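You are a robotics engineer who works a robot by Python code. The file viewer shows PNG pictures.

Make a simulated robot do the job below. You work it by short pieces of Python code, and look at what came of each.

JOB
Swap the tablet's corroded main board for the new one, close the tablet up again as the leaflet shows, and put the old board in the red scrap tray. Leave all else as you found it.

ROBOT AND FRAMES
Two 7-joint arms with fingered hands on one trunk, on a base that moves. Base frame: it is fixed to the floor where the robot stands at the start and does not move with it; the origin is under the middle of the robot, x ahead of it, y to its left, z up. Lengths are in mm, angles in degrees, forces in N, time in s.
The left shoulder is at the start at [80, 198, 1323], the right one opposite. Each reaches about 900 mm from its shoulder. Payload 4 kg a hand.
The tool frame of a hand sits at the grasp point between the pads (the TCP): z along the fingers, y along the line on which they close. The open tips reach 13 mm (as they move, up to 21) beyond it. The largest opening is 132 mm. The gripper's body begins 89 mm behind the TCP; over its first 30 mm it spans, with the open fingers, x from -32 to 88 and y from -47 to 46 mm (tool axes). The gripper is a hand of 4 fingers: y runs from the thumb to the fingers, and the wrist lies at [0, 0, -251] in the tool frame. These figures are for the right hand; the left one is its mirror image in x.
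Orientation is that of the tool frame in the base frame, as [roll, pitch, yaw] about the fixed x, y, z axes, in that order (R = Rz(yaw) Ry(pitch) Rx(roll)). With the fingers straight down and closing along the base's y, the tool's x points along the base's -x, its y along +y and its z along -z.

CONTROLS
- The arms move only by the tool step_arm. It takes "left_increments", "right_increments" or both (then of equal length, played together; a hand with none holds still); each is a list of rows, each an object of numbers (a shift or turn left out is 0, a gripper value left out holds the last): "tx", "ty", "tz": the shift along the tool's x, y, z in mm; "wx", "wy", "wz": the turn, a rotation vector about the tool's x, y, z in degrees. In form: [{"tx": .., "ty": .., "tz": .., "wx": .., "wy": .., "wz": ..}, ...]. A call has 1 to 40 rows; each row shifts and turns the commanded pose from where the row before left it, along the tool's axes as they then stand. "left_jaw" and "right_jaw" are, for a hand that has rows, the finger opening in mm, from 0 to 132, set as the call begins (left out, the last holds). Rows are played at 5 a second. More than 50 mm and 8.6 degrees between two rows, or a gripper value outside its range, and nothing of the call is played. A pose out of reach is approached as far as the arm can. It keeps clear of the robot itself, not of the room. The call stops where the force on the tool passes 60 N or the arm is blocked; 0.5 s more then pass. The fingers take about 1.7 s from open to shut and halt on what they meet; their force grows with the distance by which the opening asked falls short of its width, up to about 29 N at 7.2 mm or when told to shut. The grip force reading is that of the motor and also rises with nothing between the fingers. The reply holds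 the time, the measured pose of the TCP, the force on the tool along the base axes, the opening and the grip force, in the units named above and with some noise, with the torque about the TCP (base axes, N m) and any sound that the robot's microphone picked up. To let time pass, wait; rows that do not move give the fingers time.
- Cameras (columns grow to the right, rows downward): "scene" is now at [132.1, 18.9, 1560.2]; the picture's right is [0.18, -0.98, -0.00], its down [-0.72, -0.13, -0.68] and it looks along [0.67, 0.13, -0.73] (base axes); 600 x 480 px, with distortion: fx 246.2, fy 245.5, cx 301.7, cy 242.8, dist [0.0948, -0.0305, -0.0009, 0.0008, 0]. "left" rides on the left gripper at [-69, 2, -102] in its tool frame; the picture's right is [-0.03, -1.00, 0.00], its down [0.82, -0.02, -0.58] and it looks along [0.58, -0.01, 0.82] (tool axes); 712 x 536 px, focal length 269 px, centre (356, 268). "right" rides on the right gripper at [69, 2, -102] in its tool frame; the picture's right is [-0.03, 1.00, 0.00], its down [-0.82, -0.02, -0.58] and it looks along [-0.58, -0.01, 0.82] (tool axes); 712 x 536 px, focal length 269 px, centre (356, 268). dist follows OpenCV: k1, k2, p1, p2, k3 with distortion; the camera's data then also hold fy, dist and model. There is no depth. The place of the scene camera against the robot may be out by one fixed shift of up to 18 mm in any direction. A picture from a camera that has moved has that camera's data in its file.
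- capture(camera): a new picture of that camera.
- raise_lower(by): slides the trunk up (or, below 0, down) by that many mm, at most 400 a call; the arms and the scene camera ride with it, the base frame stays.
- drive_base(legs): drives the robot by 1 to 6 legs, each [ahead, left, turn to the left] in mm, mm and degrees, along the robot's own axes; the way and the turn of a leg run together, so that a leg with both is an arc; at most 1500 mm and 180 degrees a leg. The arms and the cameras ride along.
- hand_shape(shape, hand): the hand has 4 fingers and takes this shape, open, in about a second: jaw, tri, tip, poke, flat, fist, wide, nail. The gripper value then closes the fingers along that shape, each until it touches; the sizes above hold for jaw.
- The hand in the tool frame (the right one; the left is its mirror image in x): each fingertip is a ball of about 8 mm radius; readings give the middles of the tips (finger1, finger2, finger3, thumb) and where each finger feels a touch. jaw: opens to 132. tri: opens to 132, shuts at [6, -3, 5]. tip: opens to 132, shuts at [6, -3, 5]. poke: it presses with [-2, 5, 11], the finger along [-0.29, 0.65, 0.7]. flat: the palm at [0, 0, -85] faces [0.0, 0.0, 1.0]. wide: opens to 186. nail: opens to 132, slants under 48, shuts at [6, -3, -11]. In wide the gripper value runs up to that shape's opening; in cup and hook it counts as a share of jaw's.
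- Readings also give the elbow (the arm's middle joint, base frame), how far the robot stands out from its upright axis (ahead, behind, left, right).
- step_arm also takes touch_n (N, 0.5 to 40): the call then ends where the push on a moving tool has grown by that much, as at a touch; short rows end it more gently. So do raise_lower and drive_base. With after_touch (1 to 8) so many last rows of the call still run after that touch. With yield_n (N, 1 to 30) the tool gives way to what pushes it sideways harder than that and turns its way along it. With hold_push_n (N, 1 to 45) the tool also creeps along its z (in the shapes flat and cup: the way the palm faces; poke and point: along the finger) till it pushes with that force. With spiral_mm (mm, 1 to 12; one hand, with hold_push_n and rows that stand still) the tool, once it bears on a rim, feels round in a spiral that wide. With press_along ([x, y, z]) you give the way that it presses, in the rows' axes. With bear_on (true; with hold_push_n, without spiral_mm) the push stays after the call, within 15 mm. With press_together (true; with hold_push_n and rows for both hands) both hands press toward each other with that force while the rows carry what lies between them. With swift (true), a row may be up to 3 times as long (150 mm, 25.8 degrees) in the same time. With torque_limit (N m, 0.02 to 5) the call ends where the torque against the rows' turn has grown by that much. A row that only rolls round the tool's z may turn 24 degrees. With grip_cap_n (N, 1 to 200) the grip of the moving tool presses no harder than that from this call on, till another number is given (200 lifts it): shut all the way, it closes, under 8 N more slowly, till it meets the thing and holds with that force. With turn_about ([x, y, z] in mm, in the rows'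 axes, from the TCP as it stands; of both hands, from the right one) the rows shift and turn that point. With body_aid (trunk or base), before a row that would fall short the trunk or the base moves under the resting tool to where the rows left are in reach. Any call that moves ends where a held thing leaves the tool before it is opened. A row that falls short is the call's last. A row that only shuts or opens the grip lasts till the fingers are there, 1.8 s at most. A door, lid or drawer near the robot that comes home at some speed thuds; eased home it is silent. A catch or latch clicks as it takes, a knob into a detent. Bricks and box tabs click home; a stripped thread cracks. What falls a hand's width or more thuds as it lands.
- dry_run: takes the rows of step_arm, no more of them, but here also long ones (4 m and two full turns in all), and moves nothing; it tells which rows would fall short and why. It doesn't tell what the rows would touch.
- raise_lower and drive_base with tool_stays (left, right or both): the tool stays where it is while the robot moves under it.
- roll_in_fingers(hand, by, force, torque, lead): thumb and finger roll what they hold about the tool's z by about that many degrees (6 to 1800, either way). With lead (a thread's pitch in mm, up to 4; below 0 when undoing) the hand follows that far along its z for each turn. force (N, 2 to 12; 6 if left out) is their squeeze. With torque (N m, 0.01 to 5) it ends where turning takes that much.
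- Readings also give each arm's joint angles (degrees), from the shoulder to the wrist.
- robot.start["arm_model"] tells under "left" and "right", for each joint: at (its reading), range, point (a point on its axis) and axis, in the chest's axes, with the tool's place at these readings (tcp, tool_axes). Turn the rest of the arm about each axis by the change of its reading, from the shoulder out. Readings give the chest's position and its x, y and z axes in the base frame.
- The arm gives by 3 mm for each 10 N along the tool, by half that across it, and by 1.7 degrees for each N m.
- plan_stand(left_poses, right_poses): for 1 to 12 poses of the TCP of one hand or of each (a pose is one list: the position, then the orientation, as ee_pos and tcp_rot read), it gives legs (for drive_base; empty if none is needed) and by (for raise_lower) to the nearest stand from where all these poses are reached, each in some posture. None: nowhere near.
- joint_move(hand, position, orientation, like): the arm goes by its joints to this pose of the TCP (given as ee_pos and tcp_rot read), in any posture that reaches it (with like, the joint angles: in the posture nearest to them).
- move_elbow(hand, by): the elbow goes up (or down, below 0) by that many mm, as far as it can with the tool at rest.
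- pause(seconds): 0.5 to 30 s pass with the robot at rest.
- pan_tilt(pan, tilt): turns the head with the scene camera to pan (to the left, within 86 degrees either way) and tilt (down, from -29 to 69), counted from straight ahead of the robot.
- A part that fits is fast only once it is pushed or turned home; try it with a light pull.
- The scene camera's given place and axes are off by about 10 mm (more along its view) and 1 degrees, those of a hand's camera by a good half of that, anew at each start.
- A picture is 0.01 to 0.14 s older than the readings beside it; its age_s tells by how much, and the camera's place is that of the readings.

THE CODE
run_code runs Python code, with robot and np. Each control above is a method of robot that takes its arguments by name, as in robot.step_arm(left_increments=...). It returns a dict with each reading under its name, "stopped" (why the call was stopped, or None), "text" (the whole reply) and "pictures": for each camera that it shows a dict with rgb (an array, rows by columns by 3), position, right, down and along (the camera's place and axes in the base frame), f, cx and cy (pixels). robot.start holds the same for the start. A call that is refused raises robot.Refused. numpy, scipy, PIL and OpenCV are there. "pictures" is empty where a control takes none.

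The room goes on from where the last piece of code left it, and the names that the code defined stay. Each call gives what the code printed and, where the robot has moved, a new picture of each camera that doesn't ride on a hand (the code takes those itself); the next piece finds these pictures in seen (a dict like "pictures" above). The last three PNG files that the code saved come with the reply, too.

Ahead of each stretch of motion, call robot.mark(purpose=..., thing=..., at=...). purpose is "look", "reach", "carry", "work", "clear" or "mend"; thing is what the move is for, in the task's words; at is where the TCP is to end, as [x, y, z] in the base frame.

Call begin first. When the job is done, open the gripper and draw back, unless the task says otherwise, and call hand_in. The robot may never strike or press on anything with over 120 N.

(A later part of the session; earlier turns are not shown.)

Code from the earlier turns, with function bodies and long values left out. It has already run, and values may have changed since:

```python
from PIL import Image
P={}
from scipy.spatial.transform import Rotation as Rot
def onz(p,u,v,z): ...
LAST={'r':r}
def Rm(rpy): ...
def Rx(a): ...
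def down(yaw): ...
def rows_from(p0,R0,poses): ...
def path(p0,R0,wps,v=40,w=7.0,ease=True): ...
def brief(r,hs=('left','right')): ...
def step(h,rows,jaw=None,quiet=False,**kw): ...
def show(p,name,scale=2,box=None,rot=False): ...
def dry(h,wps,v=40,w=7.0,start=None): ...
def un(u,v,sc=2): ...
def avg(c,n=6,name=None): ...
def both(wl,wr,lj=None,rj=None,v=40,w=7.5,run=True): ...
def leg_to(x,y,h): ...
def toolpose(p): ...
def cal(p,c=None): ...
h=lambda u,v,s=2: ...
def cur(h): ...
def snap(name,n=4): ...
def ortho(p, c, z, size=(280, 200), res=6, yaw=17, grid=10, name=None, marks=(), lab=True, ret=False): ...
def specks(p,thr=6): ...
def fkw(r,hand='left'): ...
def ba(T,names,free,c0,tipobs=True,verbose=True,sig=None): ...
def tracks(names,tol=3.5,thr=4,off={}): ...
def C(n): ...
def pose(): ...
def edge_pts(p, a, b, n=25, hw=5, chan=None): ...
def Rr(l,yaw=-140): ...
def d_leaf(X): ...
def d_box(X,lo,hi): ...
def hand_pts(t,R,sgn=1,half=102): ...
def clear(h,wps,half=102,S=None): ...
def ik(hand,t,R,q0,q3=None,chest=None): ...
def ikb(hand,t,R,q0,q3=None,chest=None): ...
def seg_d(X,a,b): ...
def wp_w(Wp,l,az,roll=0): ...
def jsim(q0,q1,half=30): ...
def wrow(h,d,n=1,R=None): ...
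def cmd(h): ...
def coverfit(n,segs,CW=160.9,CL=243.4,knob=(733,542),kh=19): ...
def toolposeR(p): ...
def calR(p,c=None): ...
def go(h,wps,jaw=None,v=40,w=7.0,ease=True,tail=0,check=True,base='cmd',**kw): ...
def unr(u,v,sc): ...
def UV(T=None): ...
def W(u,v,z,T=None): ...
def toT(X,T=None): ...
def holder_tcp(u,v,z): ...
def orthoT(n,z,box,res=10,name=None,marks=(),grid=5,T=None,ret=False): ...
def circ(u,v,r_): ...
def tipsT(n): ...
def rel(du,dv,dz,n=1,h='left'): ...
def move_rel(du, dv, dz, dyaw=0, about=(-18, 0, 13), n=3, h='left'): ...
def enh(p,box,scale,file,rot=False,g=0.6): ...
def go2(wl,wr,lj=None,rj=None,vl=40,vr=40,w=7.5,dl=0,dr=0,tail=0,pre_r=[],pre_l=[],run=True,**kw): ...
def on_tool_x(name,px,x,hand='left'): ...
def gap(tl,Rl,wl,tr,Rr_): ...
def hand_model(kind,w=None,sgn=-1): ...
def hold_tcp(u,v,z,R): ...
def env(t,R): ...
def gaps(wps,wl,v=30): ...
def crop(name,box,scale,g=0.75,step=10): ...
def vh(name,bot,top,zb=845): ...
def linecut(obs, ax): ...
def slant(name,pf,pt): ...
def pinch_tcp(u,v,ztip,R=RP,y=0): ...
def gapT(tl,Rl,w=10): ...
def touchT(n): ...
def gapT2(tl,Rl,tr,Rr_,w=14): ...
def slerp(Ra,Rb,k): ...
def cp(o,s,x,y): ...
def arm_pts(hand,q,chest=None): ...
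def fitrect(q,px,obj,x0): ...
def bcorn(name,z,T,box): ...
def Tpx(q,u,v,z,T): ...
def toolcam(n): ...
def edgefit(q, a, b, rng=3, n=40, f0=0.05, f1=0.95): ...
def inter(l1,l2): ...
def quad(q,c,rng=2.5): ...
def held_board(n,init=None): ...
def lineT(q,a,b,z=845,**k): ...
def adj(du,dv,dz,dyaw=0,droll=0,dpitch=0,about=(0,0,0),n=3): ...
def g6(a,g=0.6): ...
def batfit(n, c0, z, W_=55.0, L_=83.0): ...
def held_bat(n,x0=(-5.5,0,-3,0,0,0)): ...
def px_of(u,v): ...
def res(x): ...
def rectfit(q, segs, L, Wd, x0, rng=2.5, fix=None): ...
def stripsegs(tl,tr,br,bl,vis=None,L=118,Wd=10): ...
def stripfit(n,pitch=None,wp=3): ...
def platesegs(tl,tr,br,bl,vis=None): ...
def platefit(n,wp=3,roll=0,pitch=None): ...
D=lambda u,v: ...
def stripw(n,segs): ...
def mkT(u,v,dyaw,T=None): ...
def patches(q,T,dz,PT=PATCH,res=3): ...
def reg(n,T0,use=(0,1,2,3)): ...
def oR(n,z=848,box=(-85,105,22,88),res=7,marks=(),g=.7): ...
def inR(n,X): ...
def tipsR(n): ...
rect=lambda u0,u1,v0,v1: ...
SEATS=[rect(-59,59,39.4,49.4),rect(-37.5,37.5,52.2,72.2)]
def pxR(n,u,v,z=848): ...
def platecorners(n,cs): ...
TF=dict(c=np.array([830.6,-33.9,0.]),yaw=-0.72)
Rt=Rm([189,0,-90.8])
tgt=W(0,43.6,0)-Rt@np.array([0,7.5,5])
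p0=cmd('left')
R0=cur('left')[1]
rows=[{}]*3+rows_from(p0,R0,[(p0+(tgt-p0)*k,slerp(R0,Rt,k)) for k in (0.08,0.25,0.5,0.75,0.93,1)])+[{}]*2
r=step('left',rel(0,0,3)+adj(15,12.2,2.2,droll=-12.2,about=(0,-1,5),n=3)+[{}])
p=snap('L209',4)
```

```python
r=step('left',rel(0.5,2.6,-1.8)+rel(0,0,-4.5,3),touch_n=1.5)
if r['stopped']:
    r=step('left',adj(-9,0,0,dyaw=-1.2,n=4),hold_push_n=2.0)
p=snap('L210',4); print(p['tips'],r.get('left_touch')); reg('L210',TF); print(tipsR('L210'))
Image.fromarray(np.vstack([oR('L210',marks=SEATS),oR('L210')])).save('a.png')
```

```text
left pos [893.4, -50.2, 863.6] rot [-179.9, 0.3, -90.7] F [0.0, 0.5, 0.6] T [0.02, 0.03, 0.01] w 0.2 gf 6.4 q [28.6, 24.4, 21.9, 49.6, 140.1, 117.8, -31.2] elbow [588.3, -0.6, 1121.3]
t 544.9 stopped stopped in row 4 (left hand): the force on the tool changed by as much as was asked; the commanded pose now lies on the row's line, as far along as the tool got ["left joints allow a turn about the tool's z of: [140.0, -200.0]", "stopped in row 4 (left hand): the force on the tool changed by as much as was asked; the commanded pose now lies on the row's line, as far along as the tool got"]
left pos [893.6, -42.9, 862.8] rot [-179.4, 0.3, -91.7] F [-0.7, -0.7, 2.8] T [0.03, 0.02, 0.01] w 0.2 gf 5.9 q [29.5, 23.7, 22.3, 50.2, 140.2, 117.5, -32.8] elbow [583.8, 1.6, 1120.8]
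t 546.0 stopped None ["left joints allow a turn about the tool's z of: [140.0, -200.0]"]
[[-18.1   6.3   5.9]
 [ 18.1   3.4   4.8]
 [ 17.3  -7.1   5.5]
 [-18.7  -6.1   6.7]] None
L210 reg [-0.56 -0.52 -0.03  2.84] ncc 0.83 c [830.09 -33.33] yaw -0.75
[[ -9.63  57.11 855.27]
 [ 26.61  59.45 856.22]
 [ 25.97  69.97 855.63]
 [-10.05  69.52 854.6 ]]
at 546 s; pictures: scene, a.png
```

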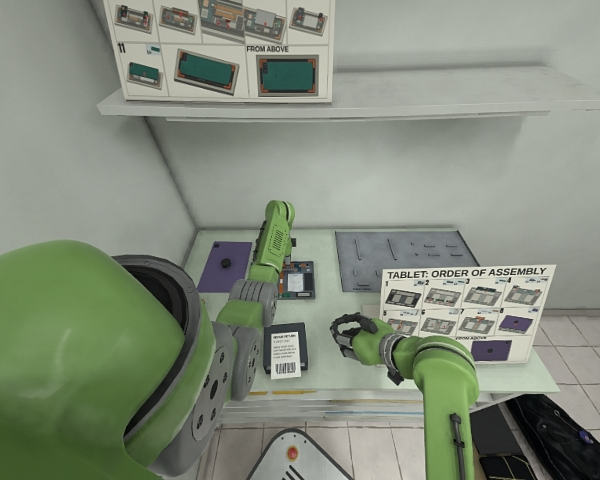

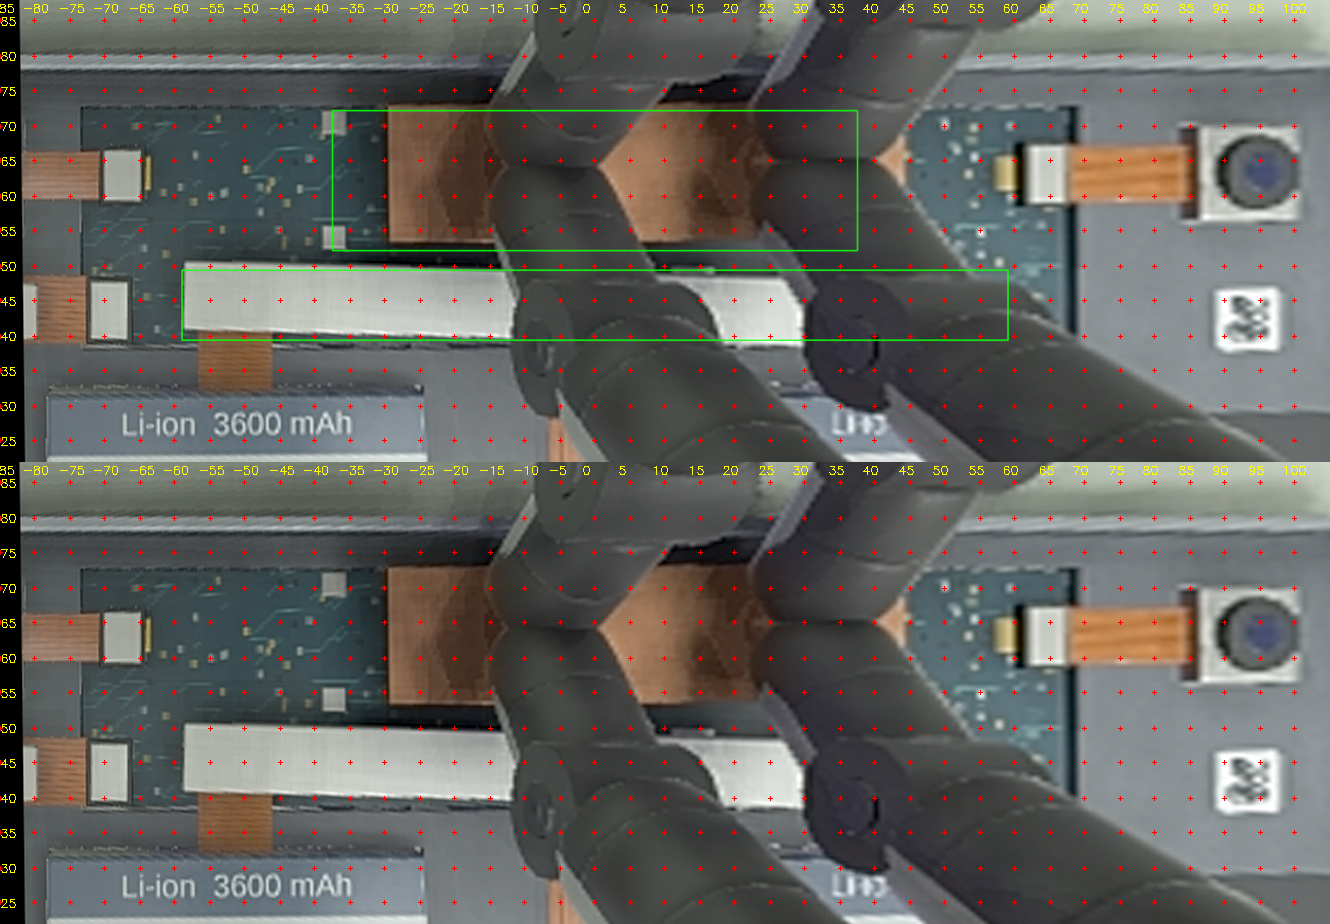

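```python
r=step('left',rel(-4,-1.0,0,2)+rel(-3.8,0,0,3)+[{}],hold_push_n=2.0)
p=snap('L211',4); print(p['tips'],r.get('left_touch')); reg('L211',TF); print(tipsR('L211'))
Image.fromarray(np.vstack([oR('L211',marks=SEATS),oR('L211')])).save('a.png')
```

```text
left pos [892.1, -34.8, 863.7] rot [-179.5, 0.2, -91.7] F [-0.8, -0.4, 2.6] T [0.01, 0.03, 0.0] w 0.2 gf 6.0 q [30.4, 23.0, 22.8, 50.6, 140.0, 117.9, -33.9] elbow [582.2, 3.4, 1117.7]
t 547.4 stopped None ["left joints allow a turn about the tool's z of: [140.0, -210.0]", 'heard: snap']
[[-17.9   5.3   6.1]
 [ 18.1   3.4   4.8]
 [ 17.3  -7.1   5.5]
 [-18.7  -6.1   6.7]] None
L211 reg [-2.37 -0.02 -0.04  0.91] ncc 0.88 c [830.61 -31.53] yaw -0.76
[[-17.07  56.84 855.24]
 [ 18.96  58.18 856.33]
 [ 18.32  68.7  855.74]
 [-17.7   68.26 854.76]]
at 547 s; pictures: scene, a.png
```

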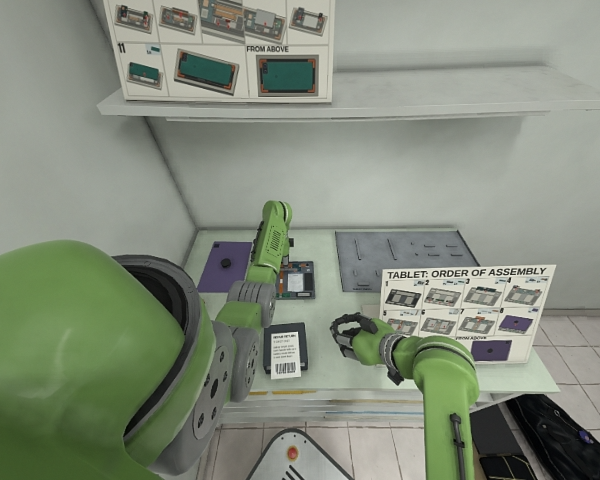

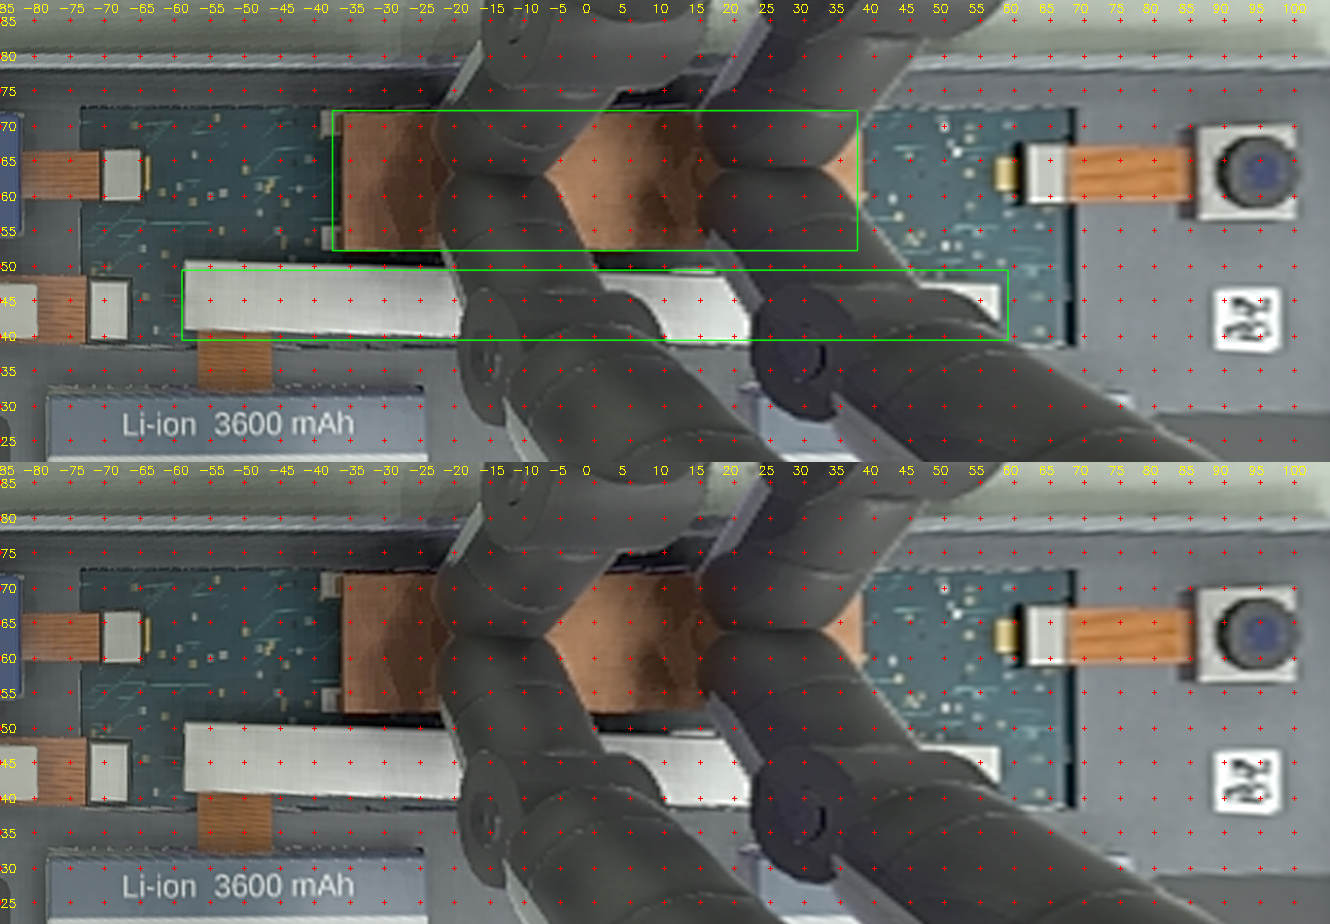

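```python
robot.mark(purpose='clear',thing='copper plate',at=W(-10,62,890).round(0).tolist())
r=step('left',rel(0,0,4)+rel(-3,0,10)+rel(-8,0,14),jaw=50)
p=snap('L212',6); reg('L212',TF); show(p,'b.png',2)
Image.fromarray(np.vstack([oR('L212',marks=SEATS),oR('L212')])).save('a.png')
for i in range(1,19):
    k='L%d'%i
    if k in P:
        t,R=toolpose(P[k]); print(k,t.round(1),Rot.from_matrix(R).as_euler('xyz',degrees=True).round(1),P[k].get('tips',np.zeros((1,3)))[0])
```

```text
left pos [892.4, -24.2, 889.8] rot [-179.4, 0.2, -91.7] F [-0.3, -0.6, 0.0] T [0.0, 0.01, 0.0] w 49.2 gf 0.0 q [31.6, 21.2, 27.4, 52.1, 136.3, 124.3, -38.9] elbow [582.8, 8.1, 1124.8]
t 548.4 stopped None ["left joints allow a turn about the tool's z of: [140.0, -210.0]"]
L212 reg [-1.22  0.04 -0.05  2.59] ncc 0.86 c [830.66 -32.68] yaw -0.77
L1 [ 670.1   52.7 1021.6] [-179.7    0.1  -73.4] [0. 0. 0.]
L2 [ 761.6 -148.3 1020.6] [180.    0.2 -90.9] [0. 0. 0.]
L3 [ 791.7 -171.5 1017.9] [179.9   0.3 -91. ] [-18.3  74.1   5.2]
L4 [906.3 -45.  962.5] [179.9  -0.3 -73.1] [-18.3  74.1   5.2]
L5 [906.3 -45.  962.5] [179.9  -0.3 -73.1] [-18.3  74.1   5.2]
L6 [915.4 -78.1 883.2] [-180.    -0.1  -73.4] [-17.9  33.2   4.6]
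L7 [917.6 -78.7 869. ] [179.9  -0.1 -74. ] [-18.1   7.8   3.6]
L8 [919.1 -80.4 882.4] [179.8   0.  -74. ] [-18.1   7.8   3.6]
L9 [827.9 -69.1 893.7] [-179.8    0.2 -139.6] [-18.1   7.8   3.6]
L10 [831.2 -71.2 864. ] [-178.8    0.  -139.9] [-18.1   7.8   3.6]
L11 [830.2 -71.1 862.6] [-178.7   -0.  -140. ] [-18.1   7.8   3.6]
L12 [831.2 -69.1 867.3] [-179.     0.1 -140.1] [-18.    6.5   2.9]
L13 [830.2 -37.1 862.4] [-177.9   -0.8  -95.1] [-17.6   6.6   3.1]
L14 [829.6 -37.9 878. ] [-178.2   -0.9  -95.1] [-17.4   5.2   1.9]
L15 [905.9 206.  857.9] [-177.9    0.1   -1.7] [-17.4   5.2   1.9]
L16 [906.7 208.5 855.2] [-177.8    0.    -1.7] [-17.4   5.2   1.9]
L17 [906.4 207.2 857.5] [-178.2    0.1   -1.8] [-17.3  39.2   4.5]
L18 [850.8 -16.  939.9] [179.8   0.2  -4.6] [-17.4  73.8   5.3]
at 548 s; pictures: scene, b.png, a.png
```

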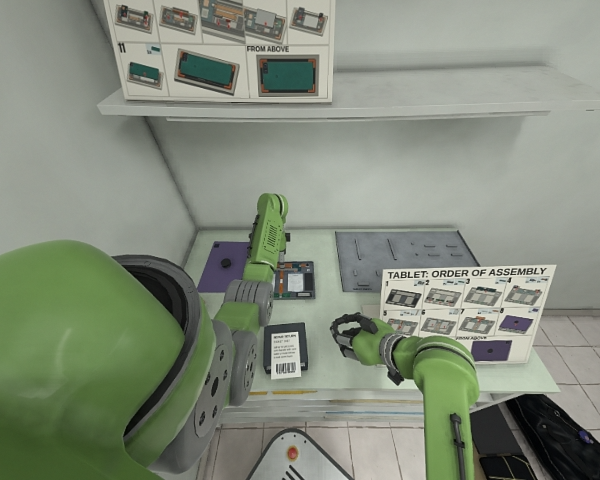

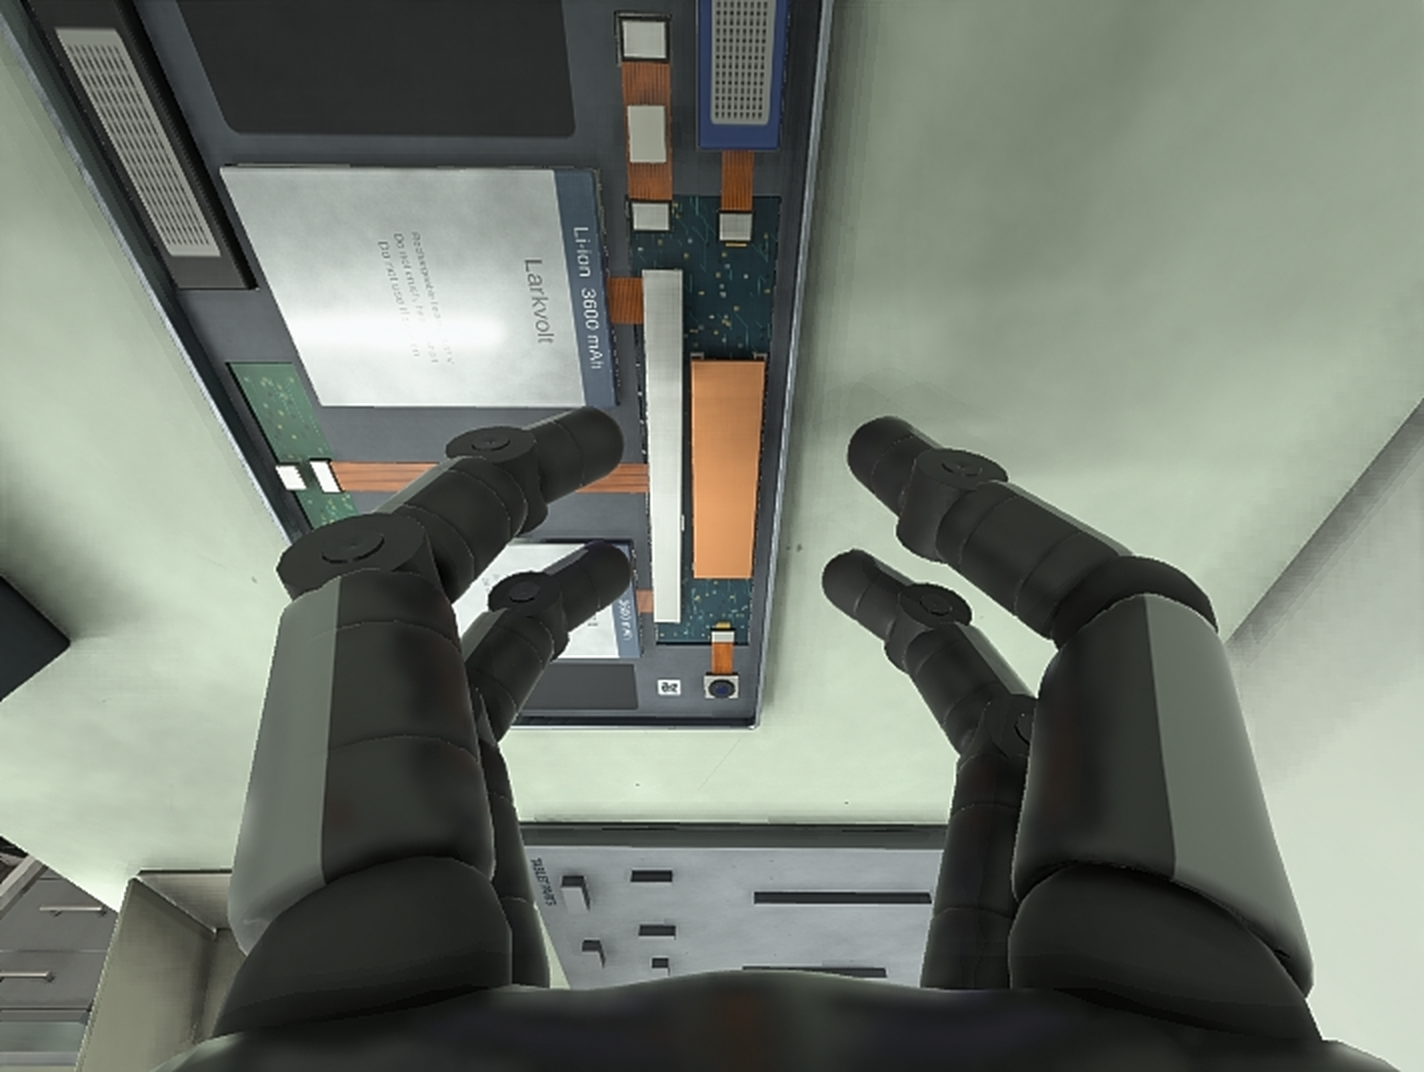

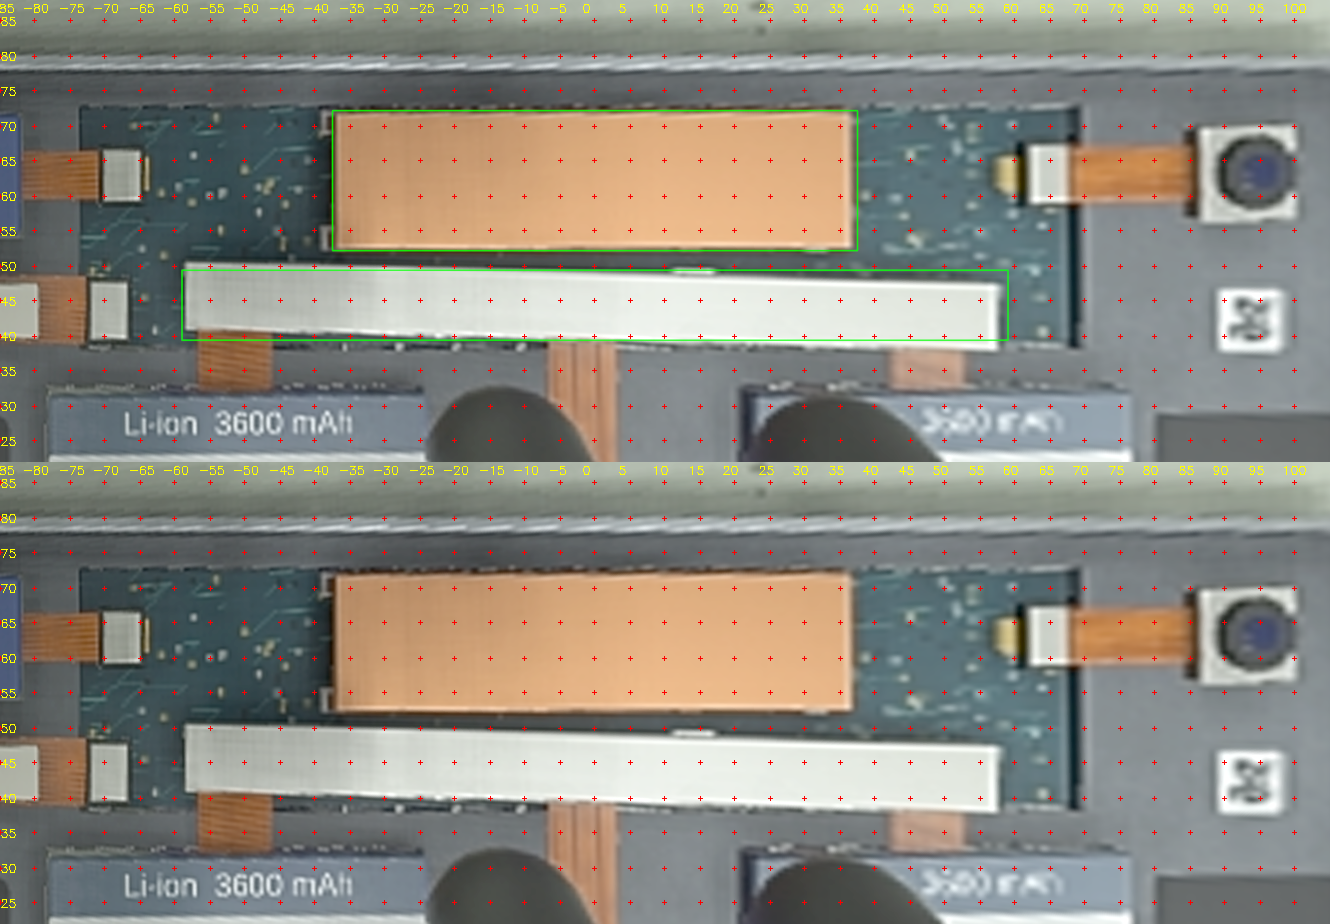

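```python
show(P['L17'],'a.png',2); show(P['L14'],'b.png',2); show(P['L7'],'c.png',2)
for k in ['L7','L8','L13','L14','L15','L16','L17']: print(k,P[k]['tips'].tolist())
```

```text
L7 [[-18.1, 7.8, 3.6], [18.0, 10.6, 3.4], [18.0, -11.2, 3.5], [-19.0, -10.2, 3.3]]
L8 [[-18.1, 7.8, 3.6], [18.0, 10.6, 3.4], [17.1, -10.4, 4.2], [-19.0, -10.2, 3.3]]
L13 [[-17.6, 6.6, 3.1], [18.2, 6.8, 2.2], [18.1, -9.6, 3.4], [-20.7, -7.3, 2.3]]
L14 [[-17.4, 5.2, 1.9], [18.0, 5.1, 1.9], [18.9, -9.6, 3.6], [-20.7, -5.5, 2.3]]
L15 [[-17.4, 5.2, 1.9], [18.0, 5.1, 1.9], [18.9, -9.6, 3.6], [-20.7, -5.5, 2.3]]
L16 [[-17.4, 5.2, 1.9], [18.0, 5.1, 1.9], [18.9, -9.6, 3.6], [-20.7, -5.5, 2.3]]
L17 [[-17.3, 39.2, 4.5], [18.1, 41.3, 5.0], [18.4, -42.4, 4.7], [-19.2, -43.4, 4.8]]
at 548 s; pictures: a.png, b.png, c.png
```

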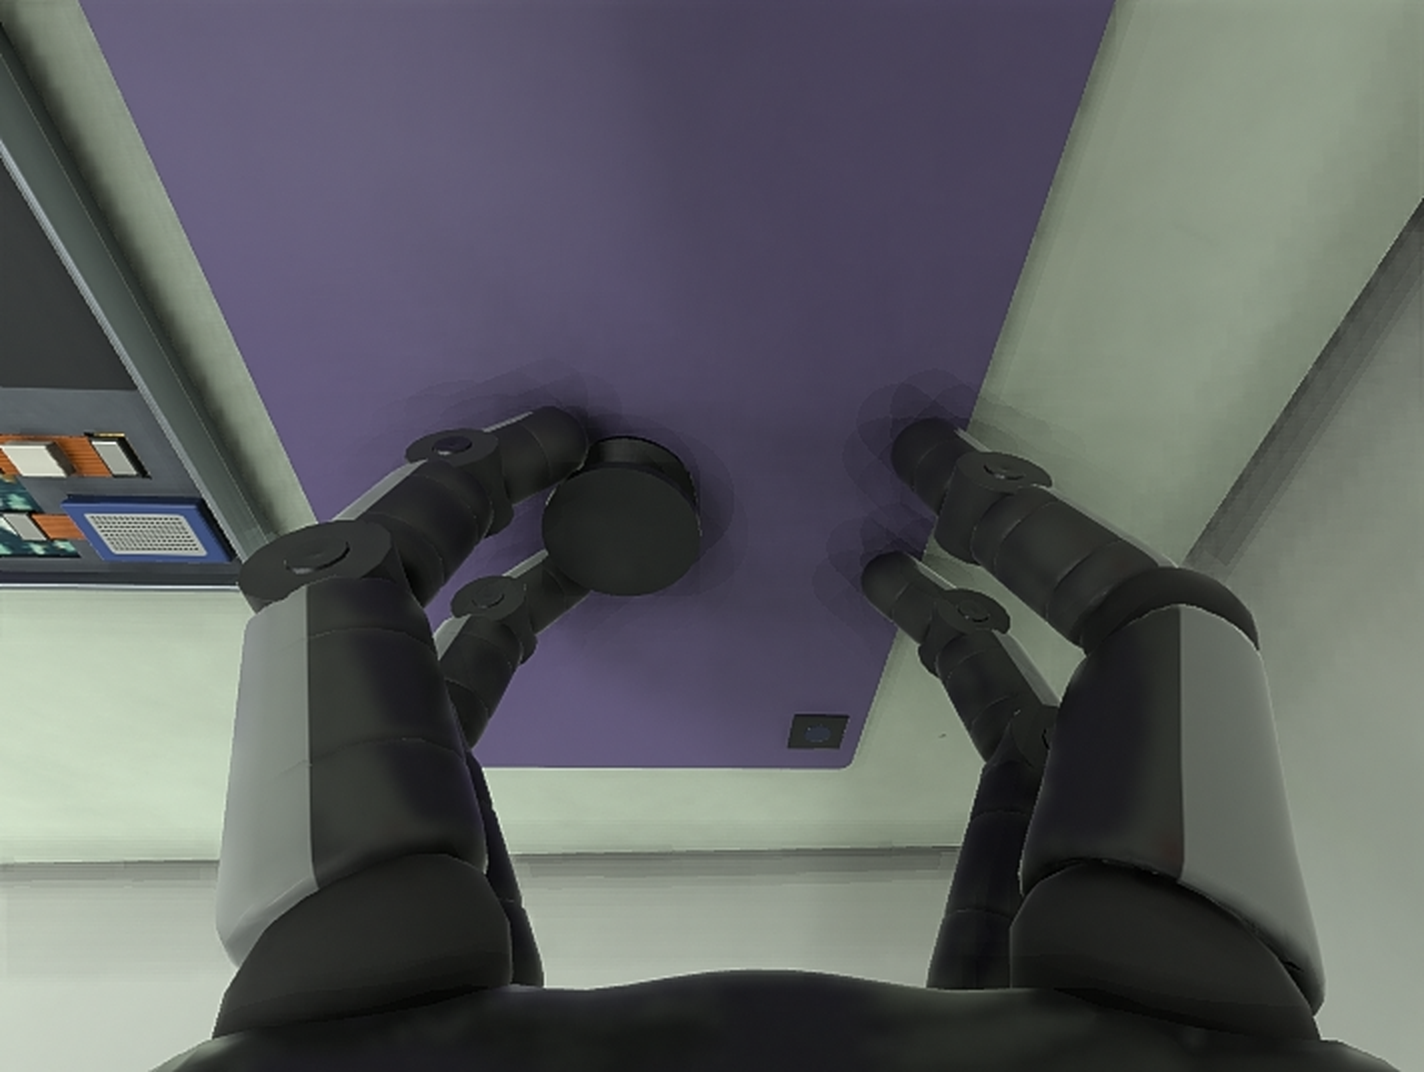

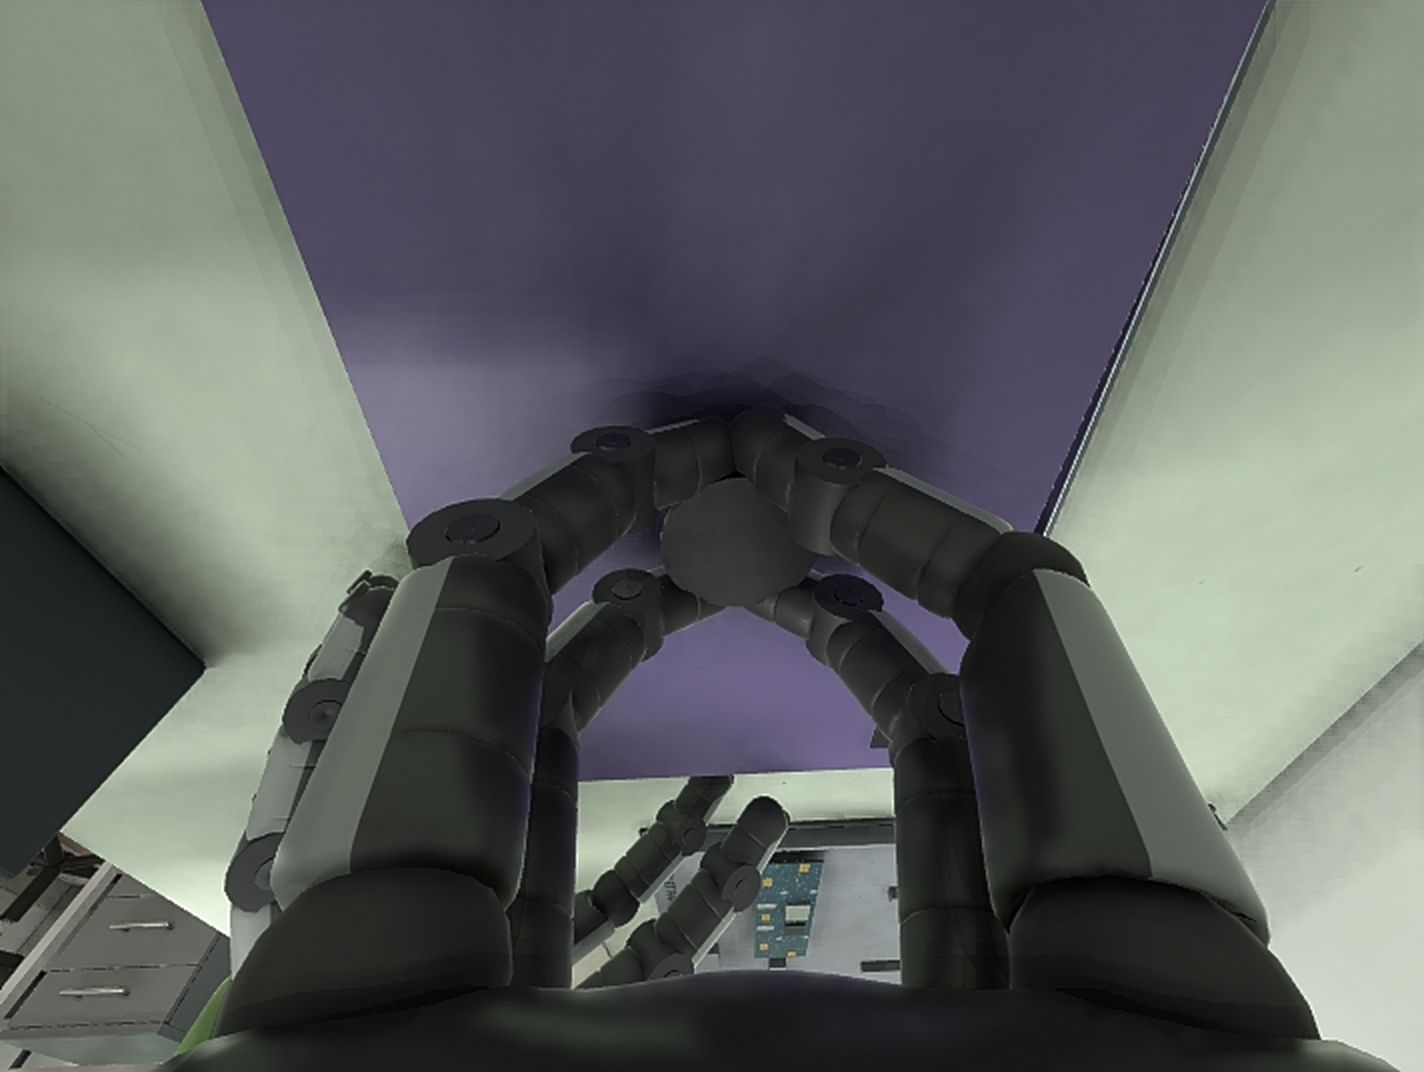

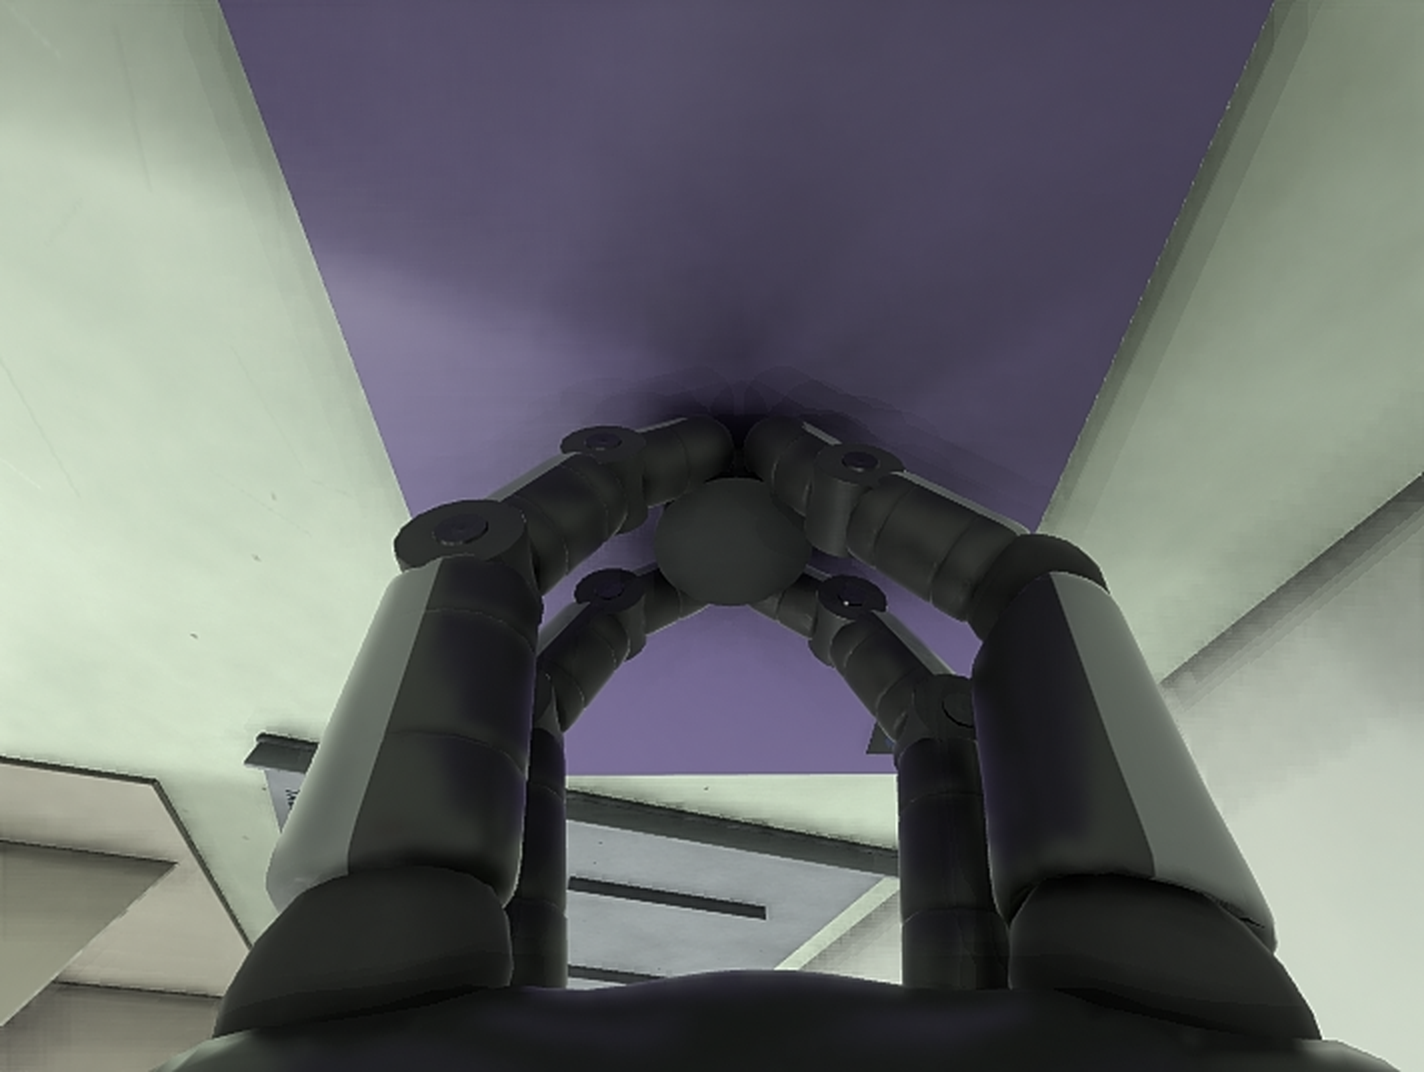

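```python
K=onz(C('L17'),*h(622,531),864); print('knob L17',K)
s=seen['scene']; print('knob scene',onz(s,226.5,262,864), 'frame ctr',onz(s,296,280,849))
Rc=Rm([180,0,-2])
robot.mark(purpose='reach',thing='back cover',at=[round(K[0]),round(K[1]),860])
wps=[(np.array([896,20,905.]),Rm([180,0,-72])),(np.array([K[0],K[1]-20,900.]),Rm([180,0,-8])),(np.array([K[0],K[1],885.]),Rc)]
print(dry('left',wps,v=30,w=7.5))
r=go('left',wps,jaw=50,v=30,w=7.5,tail=2,grip_cap_n=18)
p=snap('L213',4); show(p,'a.png',2)
```

```text
knob L17 [901.02 183.8  864.  ]
knob scene [886.7  165.22 864.  ] frame ctr [808.31 -91.23 849.  ]
(14, 'every row is in reach')
left pos [901.2, 182.9, 885.5] rot [179.9, 0.4, -2.5] F [0.5, -0.1, -0.4] T [-0.01, 0.0, 0.02] w 49.3 gf 0.0 q [53.8, 33.6, 13.7, 49.8, 138.9, 120.3, 30.5] elbow [604.1, 97.0, 1134.3]
t 551.6 stopped None ["left joints allow a turn about the tool's z of: [210.0, -140.0]"]
at 552 s; pictures: scene, a.png
```

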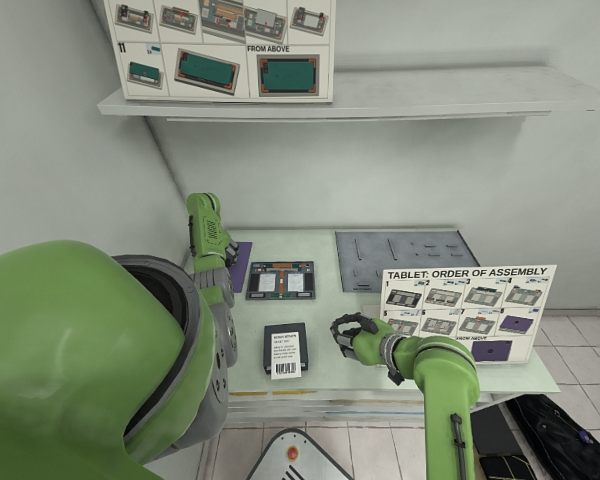

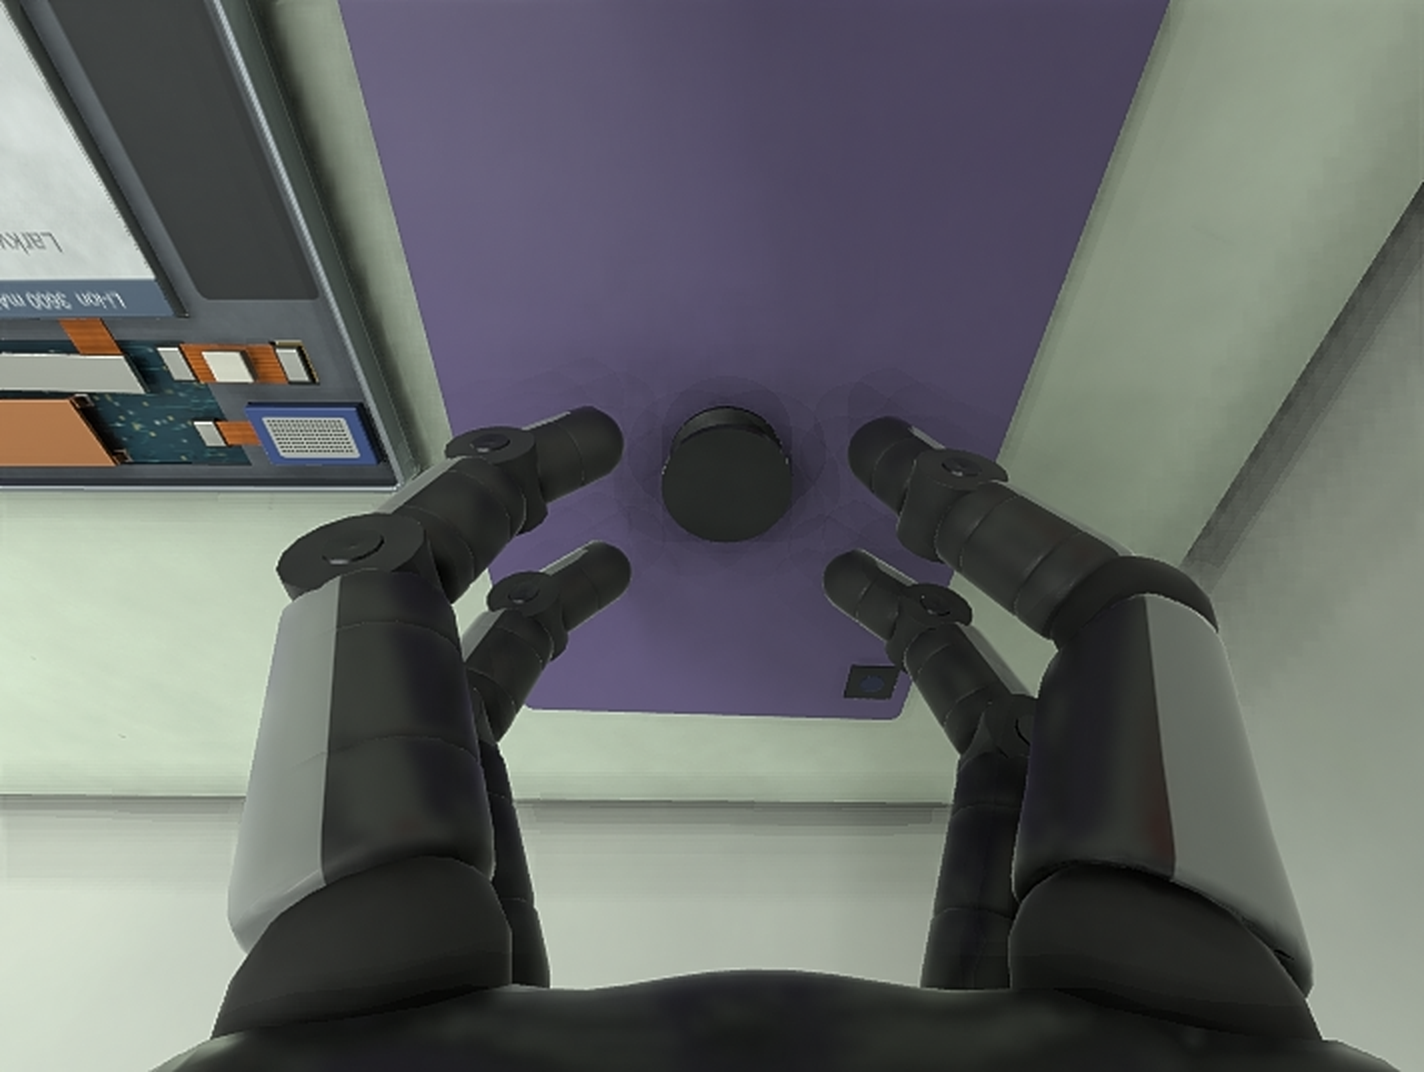

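```python
x=coverfit('L213',[((343,10),(445,420)),((1164,10),(1003,455)),((545,709),(880,719))],knob=(728,485))
t,R=toolpose(P['L213']); print(t+R@x[:3], Rot.from_matrix(R@Rot.from_rotvec(np.radians(x[3:])).as_matrix()).as_euler('xyz',degrees=True))
x7=coverfit('L7',[((222,10),(400,500)),((1270,10),(1045,510)),((575,774),(890,773))],knob=(733,542))
x17=coverfit('L17',[((84,10),(300,500)),((1110,10),(975,410)),((490,767),(835,768))],knob=(622,531))
t,R=toolpose(P['L17']); print(t+R@x17[:3], Rot.from_matrix(R@Rot.from_rotvec(np.radians(x17[3:])).as_matrix()).as_euler('xyz',degrees=True))
show(P['L18'],'a.png',2)
```

```text
[ 1.28 -0.02 42.43 -0.02  0.77  0.45] 0.5715964228444703
[902.91 183.05 843.51] [179.75  -0.4   -2.99]
[-1.92 -0.3  12.35 -1.28  0.26 -0.56] 0.43860364468469015
[-2.44 24.61 14.55 -1.82  0.47  0.85] 0.6462052144332286
[903.15 183.12 842.13] [-179.97   -0.33   -2.7 ]
at 552 s; pictures: a.png
```

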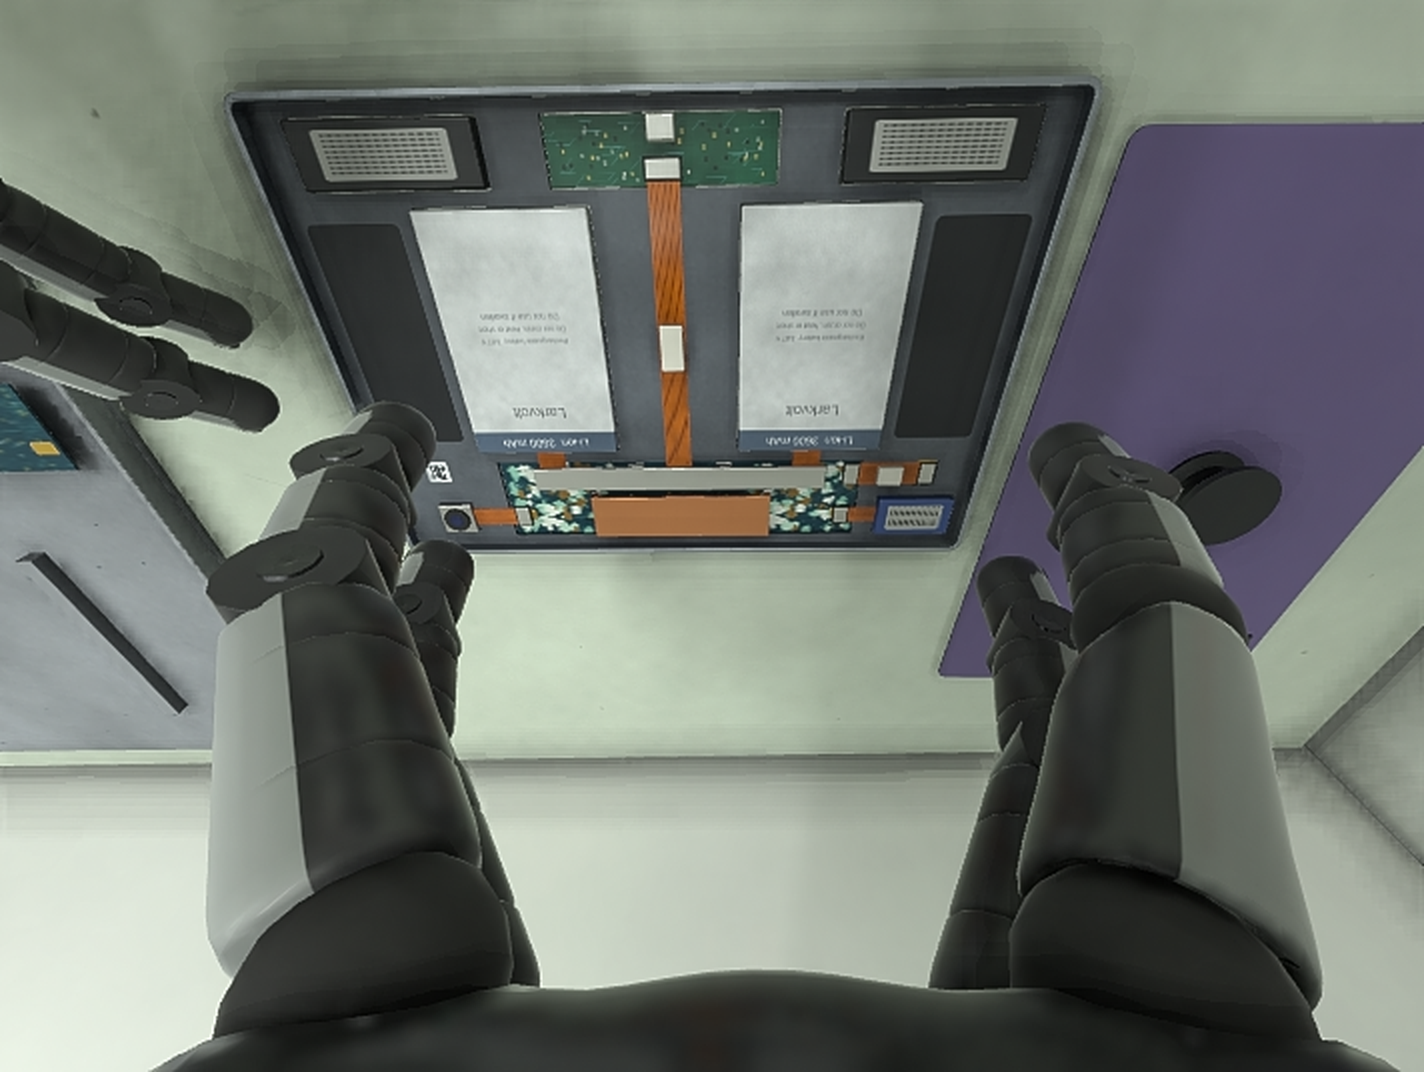

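```python
rows=[dict(tx=1.3,tz=11,wz=0.25,wy=0.2),dict(tx=1.0,tz=10,wz=0.2,wy=0.2),dict(tx=0.2,tz=5.8)]
r=step('left',rows,touch_n=3)
r=step('left',[{},{},{}],jaw=0,grip_cap_n=18)
print(r['left_fingertips'],r.get('left_touch'))
robot.mark(purpose='carry',thing='back cover',at=W(0,0,866).round(0).tolist())
r=step('left',wrow('left',[0,0,5])+wrow('left',[0,0,10])+wrow('left',[0,0,12])+[{}])
p=snap('L214',4); show(p,'a.png',2); print(p['tips'],r.get('left_touch'))
```

```text
left pos [904.6, 183.5, 857.1] rot [179.7, 0.0, -2.6] F [0.4, -0.1, -0.6] T [0.01, 0.02, -0.01] w 49.3 gf 0.0 q [53.8, 35.8, 9.3, 47.1, 143.3, 112.6, 34.7] elbow [602.9, 101.4, 1135.1]
t 553.1 stopped None ["left joints allow a turn about the tool's z of: [210.0, -130.0]"]
left pos [903.8, 184.1, 859.3] rot [-179.9, -0.3, -2.4] F [0.0, 0.2, 1.2] T [0.08, -0.13, 0.04] w 6.9 gf 16.3 q [53.8, 35.6, 9.5, 47.4, 143.2, 112.6, 34.7] elbow [605.0, 102.0, 1134.7]
t 555.4 stopped None ["left joints allow a turn about the tool's z of: [210.0, -130.0]"]
[[-17.8, 10.3, 6.6], [17.6, 9.6, 7.0], [18.4, -14.4, 7.2], [-18.8, -16.4, 5.2]] [[-13.8, 9.0, 3.2], [15.0, 9.1, 5.3], [16.2, -12.5, 10.4], [-13.8, -14.6, 3.1]]
left pos [903.6, 182.1, 885.2] rot [179.8, 0.0, -2.5] F [-0.6, 0.4, -0.3] T [0.01, 0.0, -0.02] w 7.4 gf 18.0 q [53.9, 33.9, 13.4, 49.7, 139.5, 119.5, 30.8] elbow [604.1, 99.5, 1135.3]
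t 556.5 stopped None ["left joints allow a turn about the tool's z of: [210.0, -140.0]"]
[[-18.9   5.9   4.9]
 [ 17.7   6.4   5.3]
 [ 17.3 -11.9   5.1]
 [-19.3 -12.8   4.5]] [[-16.6, 5.8, 3.9], [14.5, 4.6, 4.7], [14.6, -10.9, 6.4], [-16.2, -11.5, -0.2]]
at 557 s; pictures: scene, a.png
```

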